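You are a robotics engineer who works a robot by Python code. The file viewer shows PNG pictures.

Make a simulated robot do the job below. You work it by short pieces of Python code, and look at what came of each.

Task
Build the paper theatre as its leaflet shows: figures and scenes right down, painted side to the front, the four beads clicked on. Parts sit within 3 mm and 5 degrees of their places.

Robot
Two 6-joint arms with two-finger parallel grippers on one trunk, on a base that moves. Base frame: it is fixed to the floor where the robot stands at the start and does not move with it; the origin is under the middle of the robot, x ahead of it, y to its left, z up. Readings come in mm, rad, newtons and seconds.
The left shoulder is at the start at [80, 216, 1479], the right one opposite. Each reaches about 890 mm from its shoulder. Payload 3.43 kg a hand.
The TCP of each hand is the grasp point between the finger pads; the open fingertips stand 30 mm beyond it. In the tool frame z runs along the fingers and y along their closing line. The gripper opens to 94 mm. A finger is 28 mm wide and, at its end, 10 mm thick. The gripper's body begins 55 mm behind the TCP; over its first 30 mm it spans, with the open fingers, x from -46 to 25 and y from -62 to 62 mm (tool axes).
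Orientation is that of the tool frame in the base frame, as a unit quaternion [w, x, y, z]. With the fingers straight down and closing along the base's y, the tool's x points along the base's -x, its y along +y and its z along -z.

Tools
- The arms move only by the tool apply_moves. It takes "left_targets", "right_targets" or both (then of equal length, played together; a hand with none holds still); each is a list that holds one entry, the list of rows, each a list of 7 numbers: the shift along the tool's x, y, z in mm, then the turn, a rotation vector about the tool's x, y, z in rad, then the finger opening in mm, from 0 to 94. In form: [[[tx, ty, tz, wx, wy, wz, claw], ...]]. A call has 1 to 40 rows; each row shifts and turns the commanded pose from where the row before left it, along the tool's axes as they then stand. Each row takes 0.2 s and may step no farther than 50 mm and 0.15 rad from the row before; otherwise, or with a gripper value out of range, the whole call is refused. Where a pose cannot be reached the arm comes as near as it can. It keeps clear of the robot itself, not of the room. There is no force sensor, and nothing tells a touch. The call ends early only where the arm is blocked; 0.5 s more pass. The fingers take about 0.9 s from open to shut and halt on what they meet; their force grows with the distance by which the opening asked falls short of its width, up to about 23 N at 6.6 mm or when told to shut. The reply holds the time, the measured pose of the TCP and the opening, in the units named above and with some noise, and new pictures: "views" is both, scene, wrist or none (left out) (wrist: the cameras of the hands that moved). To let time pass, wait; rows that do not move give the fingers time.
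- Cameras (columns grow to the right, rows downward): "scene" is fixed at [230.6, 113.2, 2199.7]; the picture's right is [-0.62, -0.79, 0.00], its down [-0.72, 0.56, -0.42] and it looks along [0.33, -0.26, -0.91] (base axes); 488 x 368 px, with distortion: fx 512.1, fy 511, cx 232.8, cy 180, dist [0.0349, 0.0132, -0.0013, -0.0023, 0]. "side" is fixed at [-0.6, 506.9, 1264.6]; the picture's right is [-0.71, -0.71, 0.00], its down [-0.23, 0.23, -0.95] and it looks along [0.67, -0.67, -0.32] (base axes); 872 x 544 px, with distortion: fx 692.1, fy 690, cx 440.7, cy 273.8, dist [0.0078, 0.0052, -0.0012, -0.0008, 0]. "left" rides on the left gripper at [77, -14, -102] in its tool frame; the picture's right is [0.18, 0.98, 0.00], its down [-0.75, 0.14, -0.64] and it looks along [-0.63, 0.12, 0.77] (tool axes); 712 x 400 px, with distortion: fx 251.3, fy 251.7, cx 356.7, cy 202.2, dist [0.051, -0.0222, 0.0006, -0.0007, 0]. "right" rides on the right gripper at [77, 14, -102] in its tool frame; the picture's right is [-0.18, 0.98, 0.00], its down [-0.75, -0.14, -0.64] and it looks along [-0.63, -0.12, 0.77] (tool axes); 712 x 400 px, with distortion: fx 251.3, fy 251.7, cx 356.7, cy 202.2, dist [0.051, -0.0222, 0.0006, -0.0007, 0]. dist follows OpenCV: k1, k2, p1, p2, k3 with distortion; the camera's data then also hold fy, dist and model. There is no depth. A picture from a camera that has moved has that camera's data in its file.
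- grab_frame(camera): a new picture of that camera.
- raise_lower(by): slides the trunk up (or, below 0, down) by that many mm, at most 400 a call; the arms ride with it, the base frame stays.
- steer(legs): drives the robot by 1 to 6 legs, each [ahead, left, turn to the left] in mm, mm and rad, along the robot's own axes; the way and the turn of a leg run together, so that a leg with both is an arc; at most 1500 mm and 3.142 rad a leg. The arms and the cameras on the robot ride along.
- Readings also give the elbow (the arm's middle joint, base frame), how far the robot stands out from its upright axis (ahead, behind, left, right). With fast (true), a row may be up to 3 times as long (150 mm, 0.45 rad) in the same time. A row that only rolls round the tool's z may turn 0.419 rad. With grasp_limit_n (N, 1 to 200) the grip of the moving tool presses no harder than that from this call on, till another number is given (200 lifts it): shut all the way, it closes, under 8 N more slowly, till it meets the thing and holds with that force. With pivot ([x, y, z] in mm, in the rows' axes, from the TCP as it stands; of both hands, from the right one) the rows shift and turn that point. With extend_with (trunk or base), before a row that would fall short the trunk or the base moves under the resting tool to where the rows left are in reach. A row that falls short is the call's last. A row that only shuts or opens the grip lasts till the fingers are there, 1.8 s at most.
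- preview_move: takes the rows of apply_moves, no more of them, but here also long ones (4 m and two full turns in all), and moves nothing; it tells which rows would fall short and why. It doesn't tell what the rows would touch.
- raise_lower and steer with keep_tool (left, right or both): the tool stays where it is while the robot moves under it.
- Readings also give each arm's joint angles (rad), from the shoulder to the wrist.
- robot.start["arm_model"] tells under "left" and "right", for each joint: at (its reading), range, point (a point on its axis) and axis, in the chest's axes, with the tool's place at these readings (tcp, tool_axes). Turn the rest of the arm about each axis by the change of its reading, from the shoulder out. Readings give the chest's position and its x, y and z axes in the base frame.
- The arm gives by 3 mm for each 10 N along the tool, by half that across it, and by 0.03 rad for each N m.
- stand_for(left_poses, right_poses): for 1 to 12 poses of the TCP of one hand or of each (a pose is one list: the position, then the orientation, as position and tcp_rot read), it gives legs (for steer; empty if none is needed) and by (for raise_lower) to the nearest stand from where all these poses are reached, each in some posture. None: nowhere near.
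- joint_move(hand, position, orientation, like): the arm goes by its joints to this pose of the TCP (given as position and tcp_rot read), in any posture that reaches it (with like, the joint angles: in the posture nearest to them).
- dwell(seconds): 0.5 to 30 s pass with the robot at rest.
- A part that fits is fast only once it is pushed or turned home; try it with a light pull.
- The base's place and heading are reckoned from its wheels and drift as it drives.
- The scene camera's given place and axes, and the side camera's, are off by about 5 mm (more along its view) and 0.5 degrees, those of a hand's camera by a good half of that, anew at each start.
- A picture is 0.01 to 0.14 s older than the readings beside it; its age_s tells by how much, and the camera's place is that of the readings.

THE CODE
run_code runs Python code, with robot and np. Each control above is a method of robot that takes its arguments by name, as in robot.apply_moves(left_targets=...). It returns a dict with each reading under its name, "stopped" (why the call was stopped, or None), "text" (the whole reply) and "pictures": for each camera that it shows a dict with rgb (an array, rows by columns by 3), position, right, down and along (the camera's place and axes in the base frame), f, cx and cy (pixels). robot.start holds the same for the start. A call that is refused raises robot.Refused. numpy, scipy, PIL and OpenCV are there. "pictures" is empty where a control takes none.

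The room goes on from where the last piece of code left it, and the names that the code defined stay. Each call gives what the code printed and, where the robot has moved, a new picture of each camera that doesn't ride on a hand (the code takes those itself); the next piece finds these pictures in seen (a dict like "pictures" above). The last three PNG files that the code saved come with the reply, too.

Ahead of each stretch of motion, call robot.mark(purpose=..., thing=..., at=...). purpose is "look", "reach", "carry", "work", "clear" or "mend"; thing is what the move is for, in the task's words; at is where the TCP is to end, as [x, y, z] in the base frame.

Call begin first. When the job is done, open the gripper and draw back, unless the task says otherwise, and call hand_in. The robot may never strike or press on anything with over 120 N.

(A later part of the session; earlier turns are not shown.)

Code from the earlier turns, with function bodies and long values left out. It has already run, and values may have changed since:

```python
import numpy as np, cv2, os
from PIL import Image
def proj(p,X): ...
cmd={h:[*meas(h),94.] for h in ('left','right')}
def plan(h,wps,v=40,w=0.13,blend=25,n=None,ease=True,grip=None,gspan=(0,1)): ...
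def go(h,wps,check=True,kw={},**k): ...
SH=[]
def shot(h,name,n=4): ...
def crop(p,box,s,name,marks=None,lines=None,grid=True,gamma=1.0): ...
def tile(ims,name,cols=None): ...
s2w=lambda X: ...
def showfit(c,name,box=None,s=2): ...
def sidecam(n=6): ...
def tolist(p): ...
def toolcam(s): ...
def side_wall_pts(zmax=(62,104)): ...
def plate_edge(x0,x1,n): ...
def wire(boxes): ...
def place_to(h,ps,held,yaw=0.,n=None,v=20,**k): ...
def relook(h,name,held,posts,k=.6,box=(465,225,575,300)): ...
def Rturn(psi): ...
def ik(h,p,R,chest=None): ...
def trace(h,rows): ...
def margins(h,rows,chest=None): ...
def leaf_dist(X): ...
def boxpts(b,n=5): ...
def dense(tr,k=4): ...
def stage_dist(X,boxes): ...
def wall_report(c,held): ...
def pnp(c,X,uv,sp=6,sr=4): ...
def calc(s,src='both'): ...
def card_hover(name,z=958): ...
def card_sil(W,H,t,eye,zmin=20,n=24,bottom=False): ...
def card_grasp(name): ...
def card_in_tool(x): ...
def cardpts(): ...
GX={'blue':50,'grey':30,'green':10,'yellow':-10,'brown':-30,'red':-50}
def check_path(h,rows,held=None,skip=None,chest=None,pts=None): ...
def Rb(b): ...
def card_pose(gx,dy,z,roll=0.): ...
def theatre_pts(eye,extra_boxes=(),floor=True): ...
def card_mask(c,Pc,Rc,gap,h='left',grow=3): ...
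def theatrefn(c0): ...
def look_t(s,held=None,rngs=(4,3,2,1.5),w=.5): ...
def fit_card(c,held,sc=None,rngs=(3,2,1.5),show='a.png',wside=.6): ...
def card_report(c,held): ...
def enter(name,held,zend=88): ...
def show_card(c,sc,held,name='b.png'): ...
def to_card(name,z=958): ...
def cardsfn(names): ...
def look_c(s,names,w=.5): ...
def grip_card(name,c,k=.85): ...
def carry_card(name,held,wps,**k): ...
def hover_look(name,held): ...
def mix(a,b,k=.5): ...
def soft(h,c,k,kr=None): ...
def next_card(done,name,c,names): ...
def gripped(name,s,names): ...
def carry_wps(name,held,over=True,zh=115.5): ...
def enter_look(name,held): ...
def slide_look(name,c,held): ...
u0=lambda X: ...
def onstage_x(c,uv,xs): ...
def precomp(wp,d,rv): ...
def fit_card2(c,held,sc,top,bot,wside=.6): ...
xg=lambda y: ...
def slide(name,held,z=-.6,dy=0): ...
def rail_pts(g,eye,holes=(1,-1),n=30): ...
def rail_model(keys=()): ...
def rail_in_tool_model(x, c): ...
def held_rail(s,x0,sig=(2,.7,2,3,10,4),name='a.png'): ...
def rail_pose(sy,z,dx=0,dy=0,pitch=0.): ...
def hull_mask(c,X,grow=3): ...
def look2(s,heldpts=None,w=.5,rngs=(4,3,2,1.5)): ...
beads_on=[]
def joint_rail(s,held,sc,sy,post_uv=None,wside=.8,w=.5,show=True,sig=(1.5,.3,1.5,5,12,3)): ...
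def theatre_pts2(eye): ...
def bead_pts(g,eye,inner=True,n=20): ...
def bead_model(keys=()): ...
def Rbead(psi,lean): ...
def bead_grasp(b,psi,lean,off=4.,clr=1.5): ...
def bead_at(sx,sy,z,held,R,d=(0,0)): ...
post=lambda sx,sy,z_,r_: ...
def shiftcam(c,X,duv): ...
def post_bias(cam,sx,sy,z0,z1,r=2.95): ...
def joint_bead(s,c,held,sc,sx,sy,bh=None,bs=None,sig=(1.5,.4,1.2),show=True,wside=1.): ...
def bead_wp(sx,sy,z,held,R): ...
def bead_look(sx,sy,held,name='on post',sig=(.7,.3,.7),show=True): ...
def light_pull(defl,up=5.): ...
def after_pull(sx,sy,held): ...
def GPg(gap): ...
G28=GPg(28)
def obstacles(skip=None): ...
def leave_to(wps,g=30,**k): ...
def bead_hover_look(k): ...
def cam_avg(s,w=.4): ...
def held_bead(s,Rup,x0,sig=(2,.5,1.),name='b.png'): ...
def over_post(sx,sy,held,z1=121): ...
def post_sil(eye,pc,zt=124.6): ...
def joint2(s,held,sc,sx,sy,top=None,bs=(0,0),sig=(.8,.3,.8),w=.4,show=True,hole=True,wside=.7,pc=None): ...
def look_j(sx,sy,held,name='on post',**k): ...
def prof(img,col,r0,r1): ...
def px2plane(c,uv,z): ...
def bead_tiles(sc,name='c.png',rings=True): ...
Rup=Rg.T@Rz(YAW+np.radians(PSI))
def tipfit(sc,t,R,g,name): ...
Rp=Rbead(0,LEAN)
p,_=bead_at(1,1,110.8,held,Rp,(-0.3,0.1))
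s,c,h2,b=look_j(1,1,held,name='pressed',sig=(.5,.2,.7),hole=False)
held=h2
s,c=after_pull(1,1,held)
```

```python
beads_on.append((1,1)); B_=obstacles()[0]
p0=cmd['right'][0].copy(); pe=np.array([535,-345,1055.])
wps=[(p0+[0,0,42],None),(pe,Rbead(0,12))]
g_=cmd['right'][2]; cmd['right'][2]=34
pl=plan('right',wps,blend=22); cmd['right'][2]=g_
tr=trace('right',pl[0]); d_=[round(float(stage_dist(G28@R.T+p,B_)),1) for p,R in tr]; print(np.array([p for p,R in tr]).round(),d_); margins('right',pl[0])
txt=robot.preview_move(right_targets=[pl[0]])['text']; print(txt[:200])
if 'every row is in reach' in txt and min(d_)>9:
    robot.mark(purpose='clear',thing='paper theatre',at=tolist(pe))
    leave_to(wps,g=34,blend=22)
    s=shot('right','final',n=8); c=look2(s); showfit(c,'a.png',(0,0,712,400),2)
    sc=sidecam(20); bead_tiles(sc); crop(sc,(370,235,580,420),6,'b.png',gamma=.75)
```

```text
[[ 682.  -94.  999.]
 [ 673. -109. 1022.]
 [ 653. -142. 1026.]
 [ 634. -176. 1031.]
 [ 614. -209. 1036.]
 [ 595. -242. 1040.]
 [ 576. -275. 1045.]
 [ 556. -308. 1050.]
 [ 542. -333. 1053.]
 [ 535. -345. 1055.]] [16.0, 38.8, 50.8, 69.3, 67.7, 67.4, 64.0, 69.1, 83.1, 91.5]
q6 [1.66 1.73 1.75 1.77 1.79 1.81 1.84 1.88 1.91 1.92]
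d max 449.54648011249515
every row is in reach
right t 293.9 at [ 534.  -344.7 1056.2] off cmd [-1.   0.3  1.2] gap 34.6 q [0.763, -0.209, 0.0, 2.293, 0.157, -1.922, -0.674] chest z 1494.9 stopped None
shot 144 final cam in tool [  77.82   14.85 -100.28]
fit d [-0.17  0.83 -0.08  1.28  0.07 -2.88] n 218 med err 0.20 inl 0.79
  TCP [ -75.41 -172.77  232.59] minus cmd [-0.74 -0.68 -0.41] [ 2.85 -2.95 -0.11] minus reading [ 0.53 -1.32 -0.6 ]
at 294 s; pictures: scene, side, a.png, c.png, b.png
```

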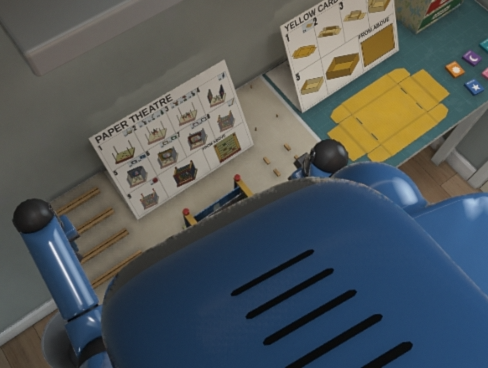

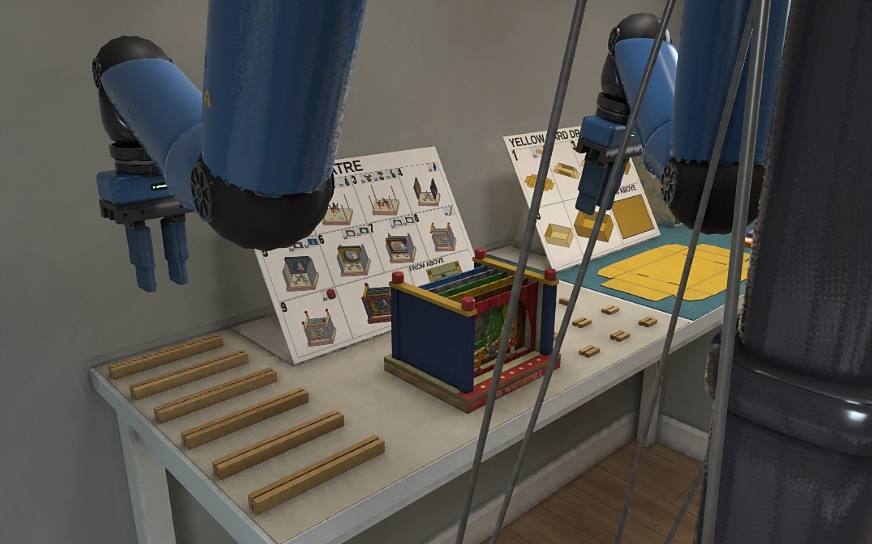

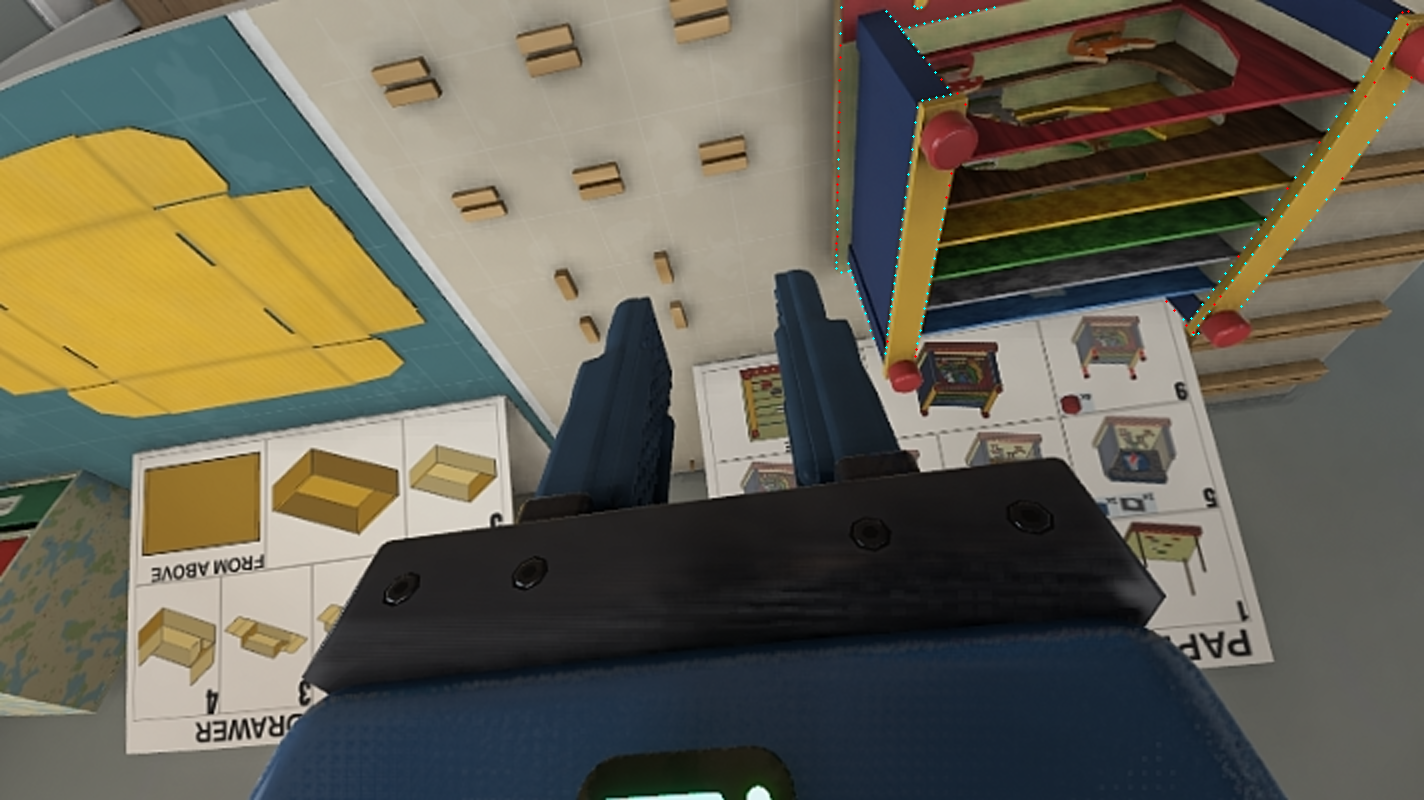

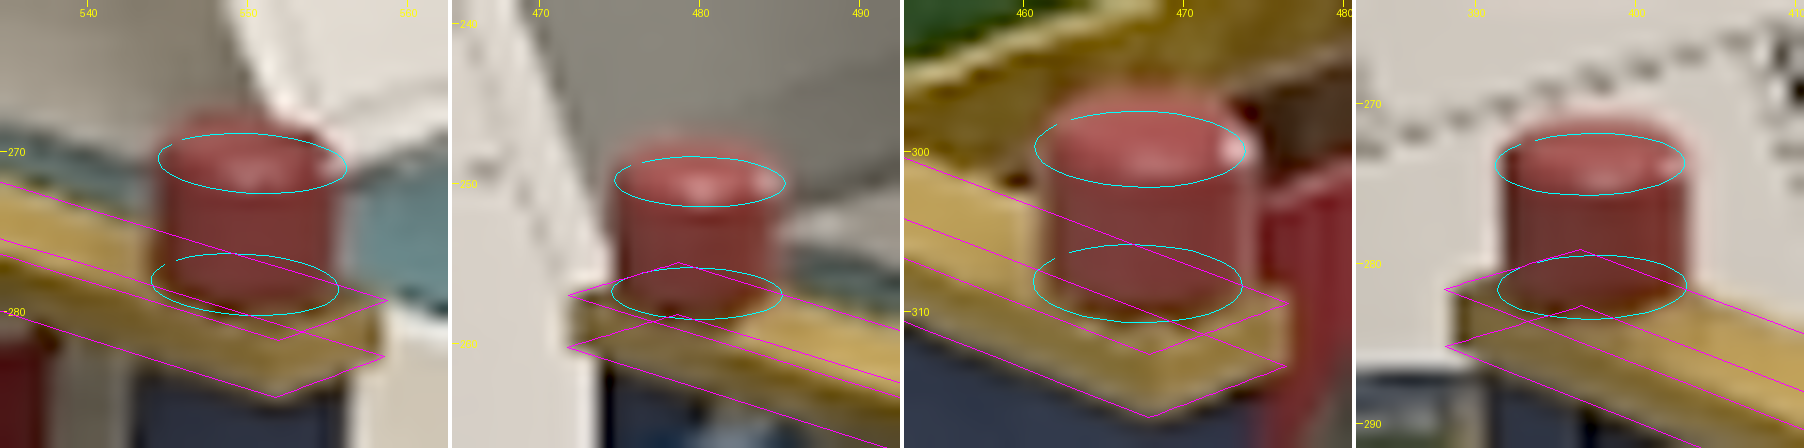

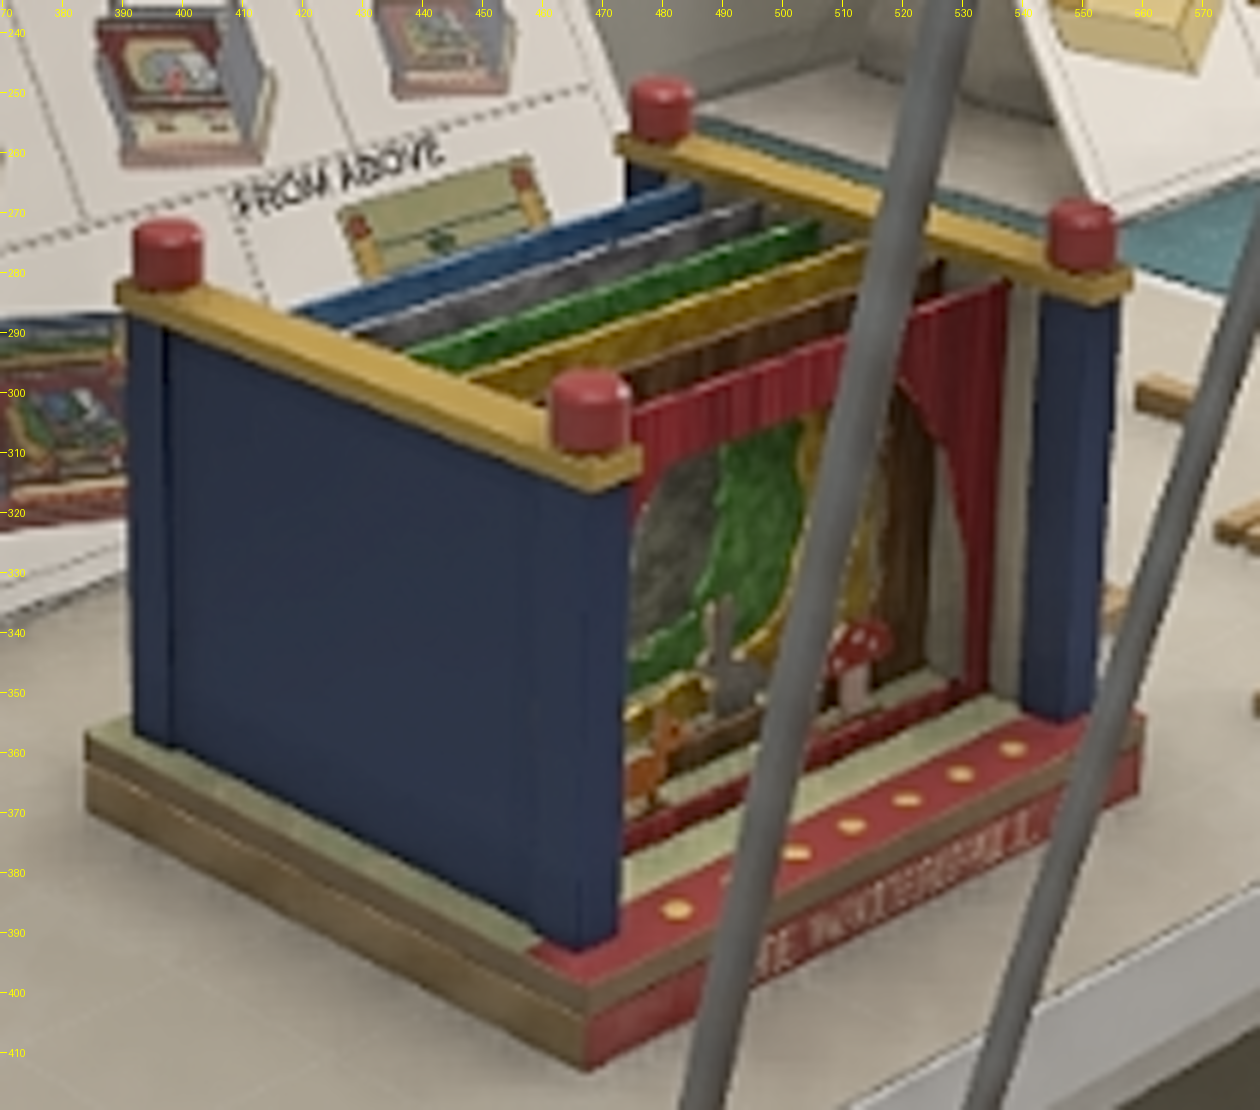

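```python
print(GX)
L=[proj(sc,s2w(np.linspace([GX[k],-76,107.6],[GX[k],60,107.6],12))) for k in GX]
crop(sc,(400,250,560,320),10,'b.png',gamma=.75,lines=L)
L=[proj(c,s2w(np.linspace([GX[k],-70,107.6],[GX[k],74,107.6],12))) for k in GX]
crop(c,(410,0,712,215),5,'a.png',gamma=.7,lines=L)
im=Image.fromarray(np.clip(255*(SH[126]['rgb'][50:280,90:390].astype(float)/255)**.65,0,255).astype(np.uint8)).resize((900,690),Image.BICUBIC).rotate(180)
im2=Image.fromarray(np.clip(255*(SH[123]['rgb'][120:205,395:490].astype(float)/255)**.8,0,255).astype(np.uint8)).resize((770,690),Image.BICUBIC).rotate(180)
tile([im,im2],'c.png')
```

```text
{'blue': 50, 'grey': 30, 'green': 10, 'yellow': -10, 'brown': -30, 'red': -50}
at 294 s; pictures: b.png, a.png, c.png
```

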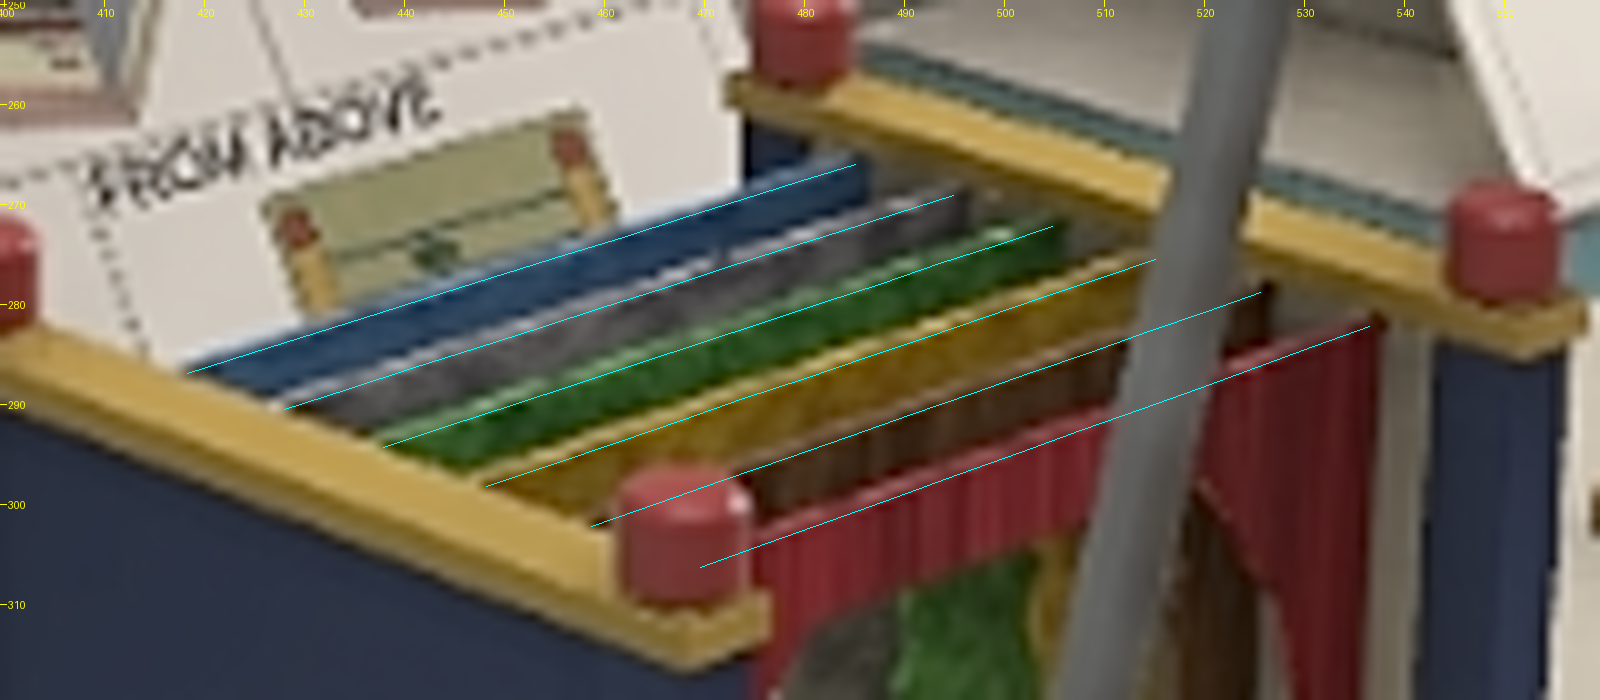

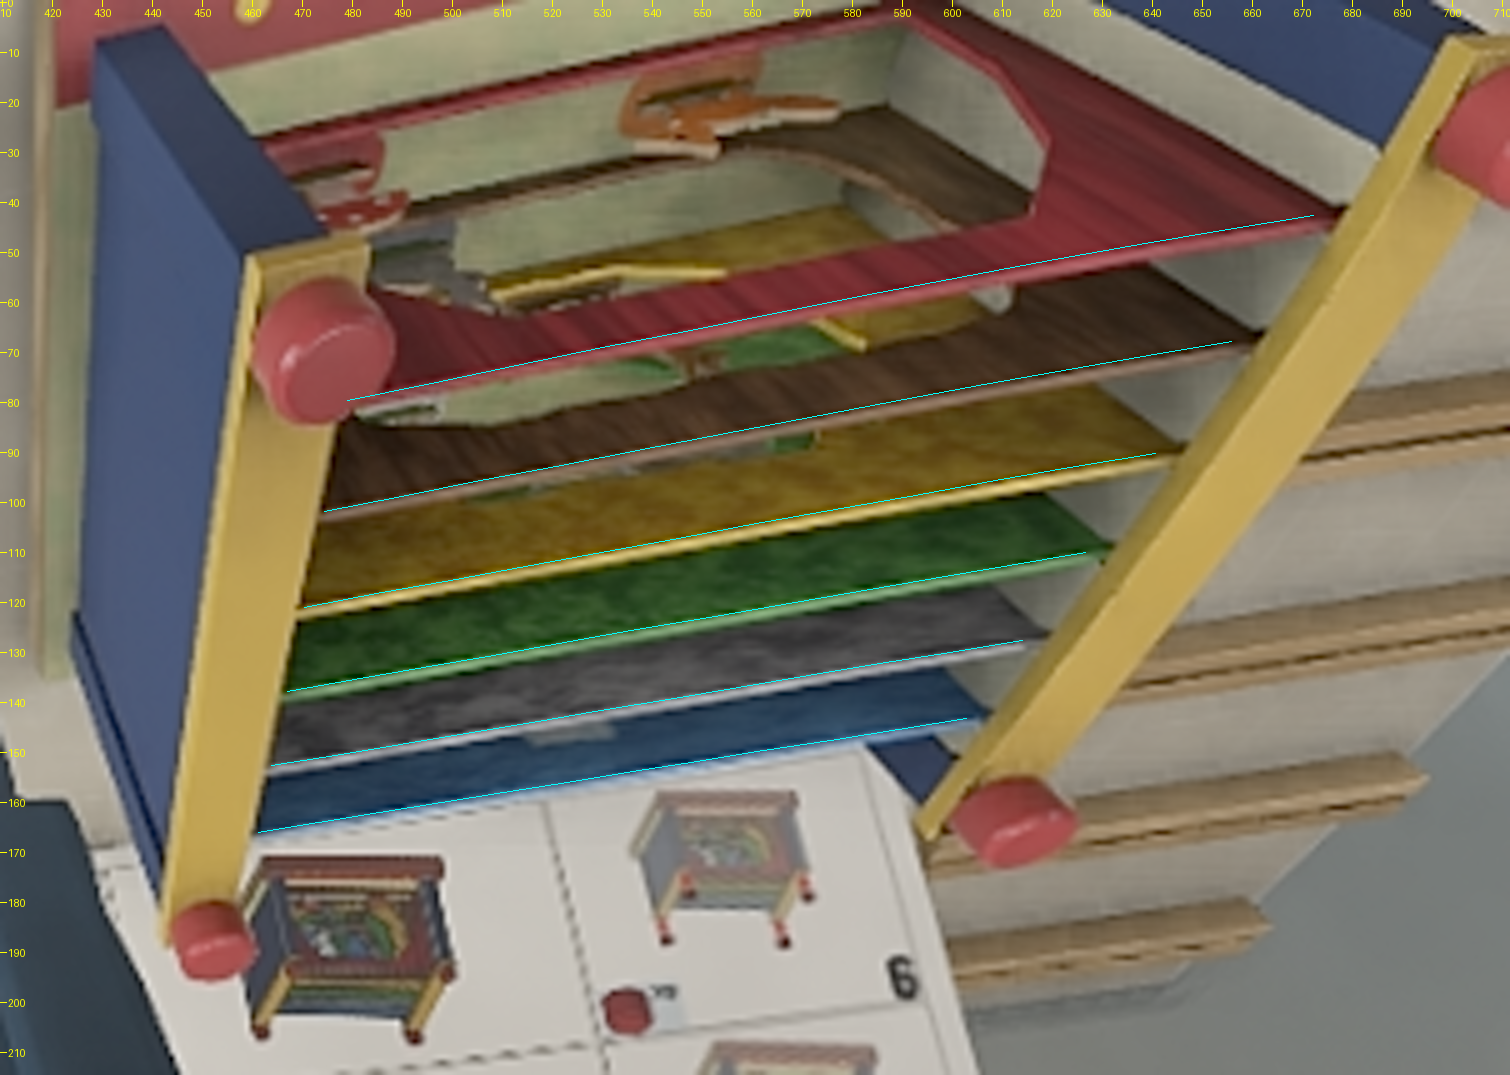

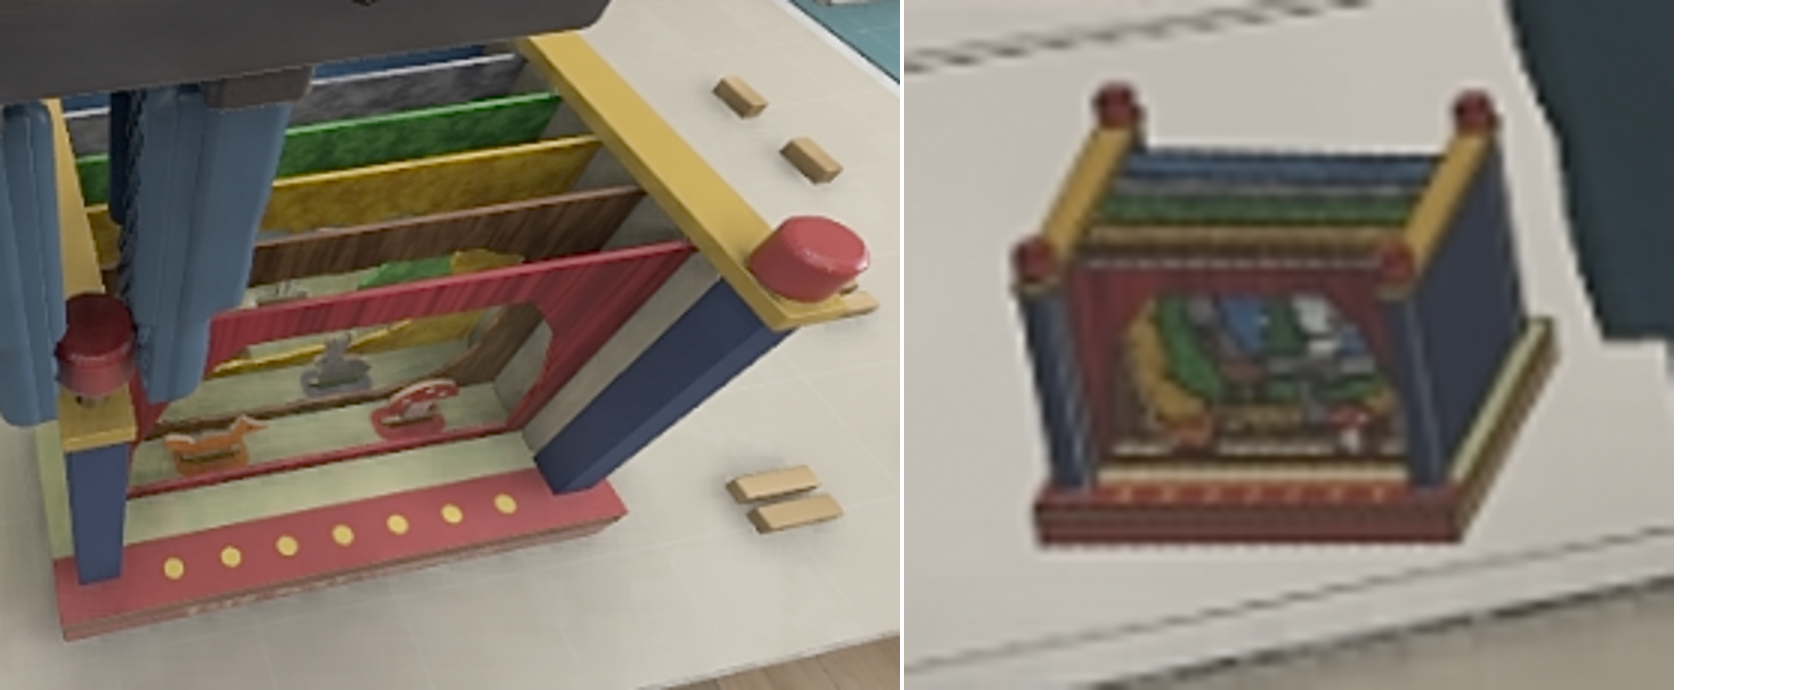

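Request:
hand_in()

```text
Handed in.
```

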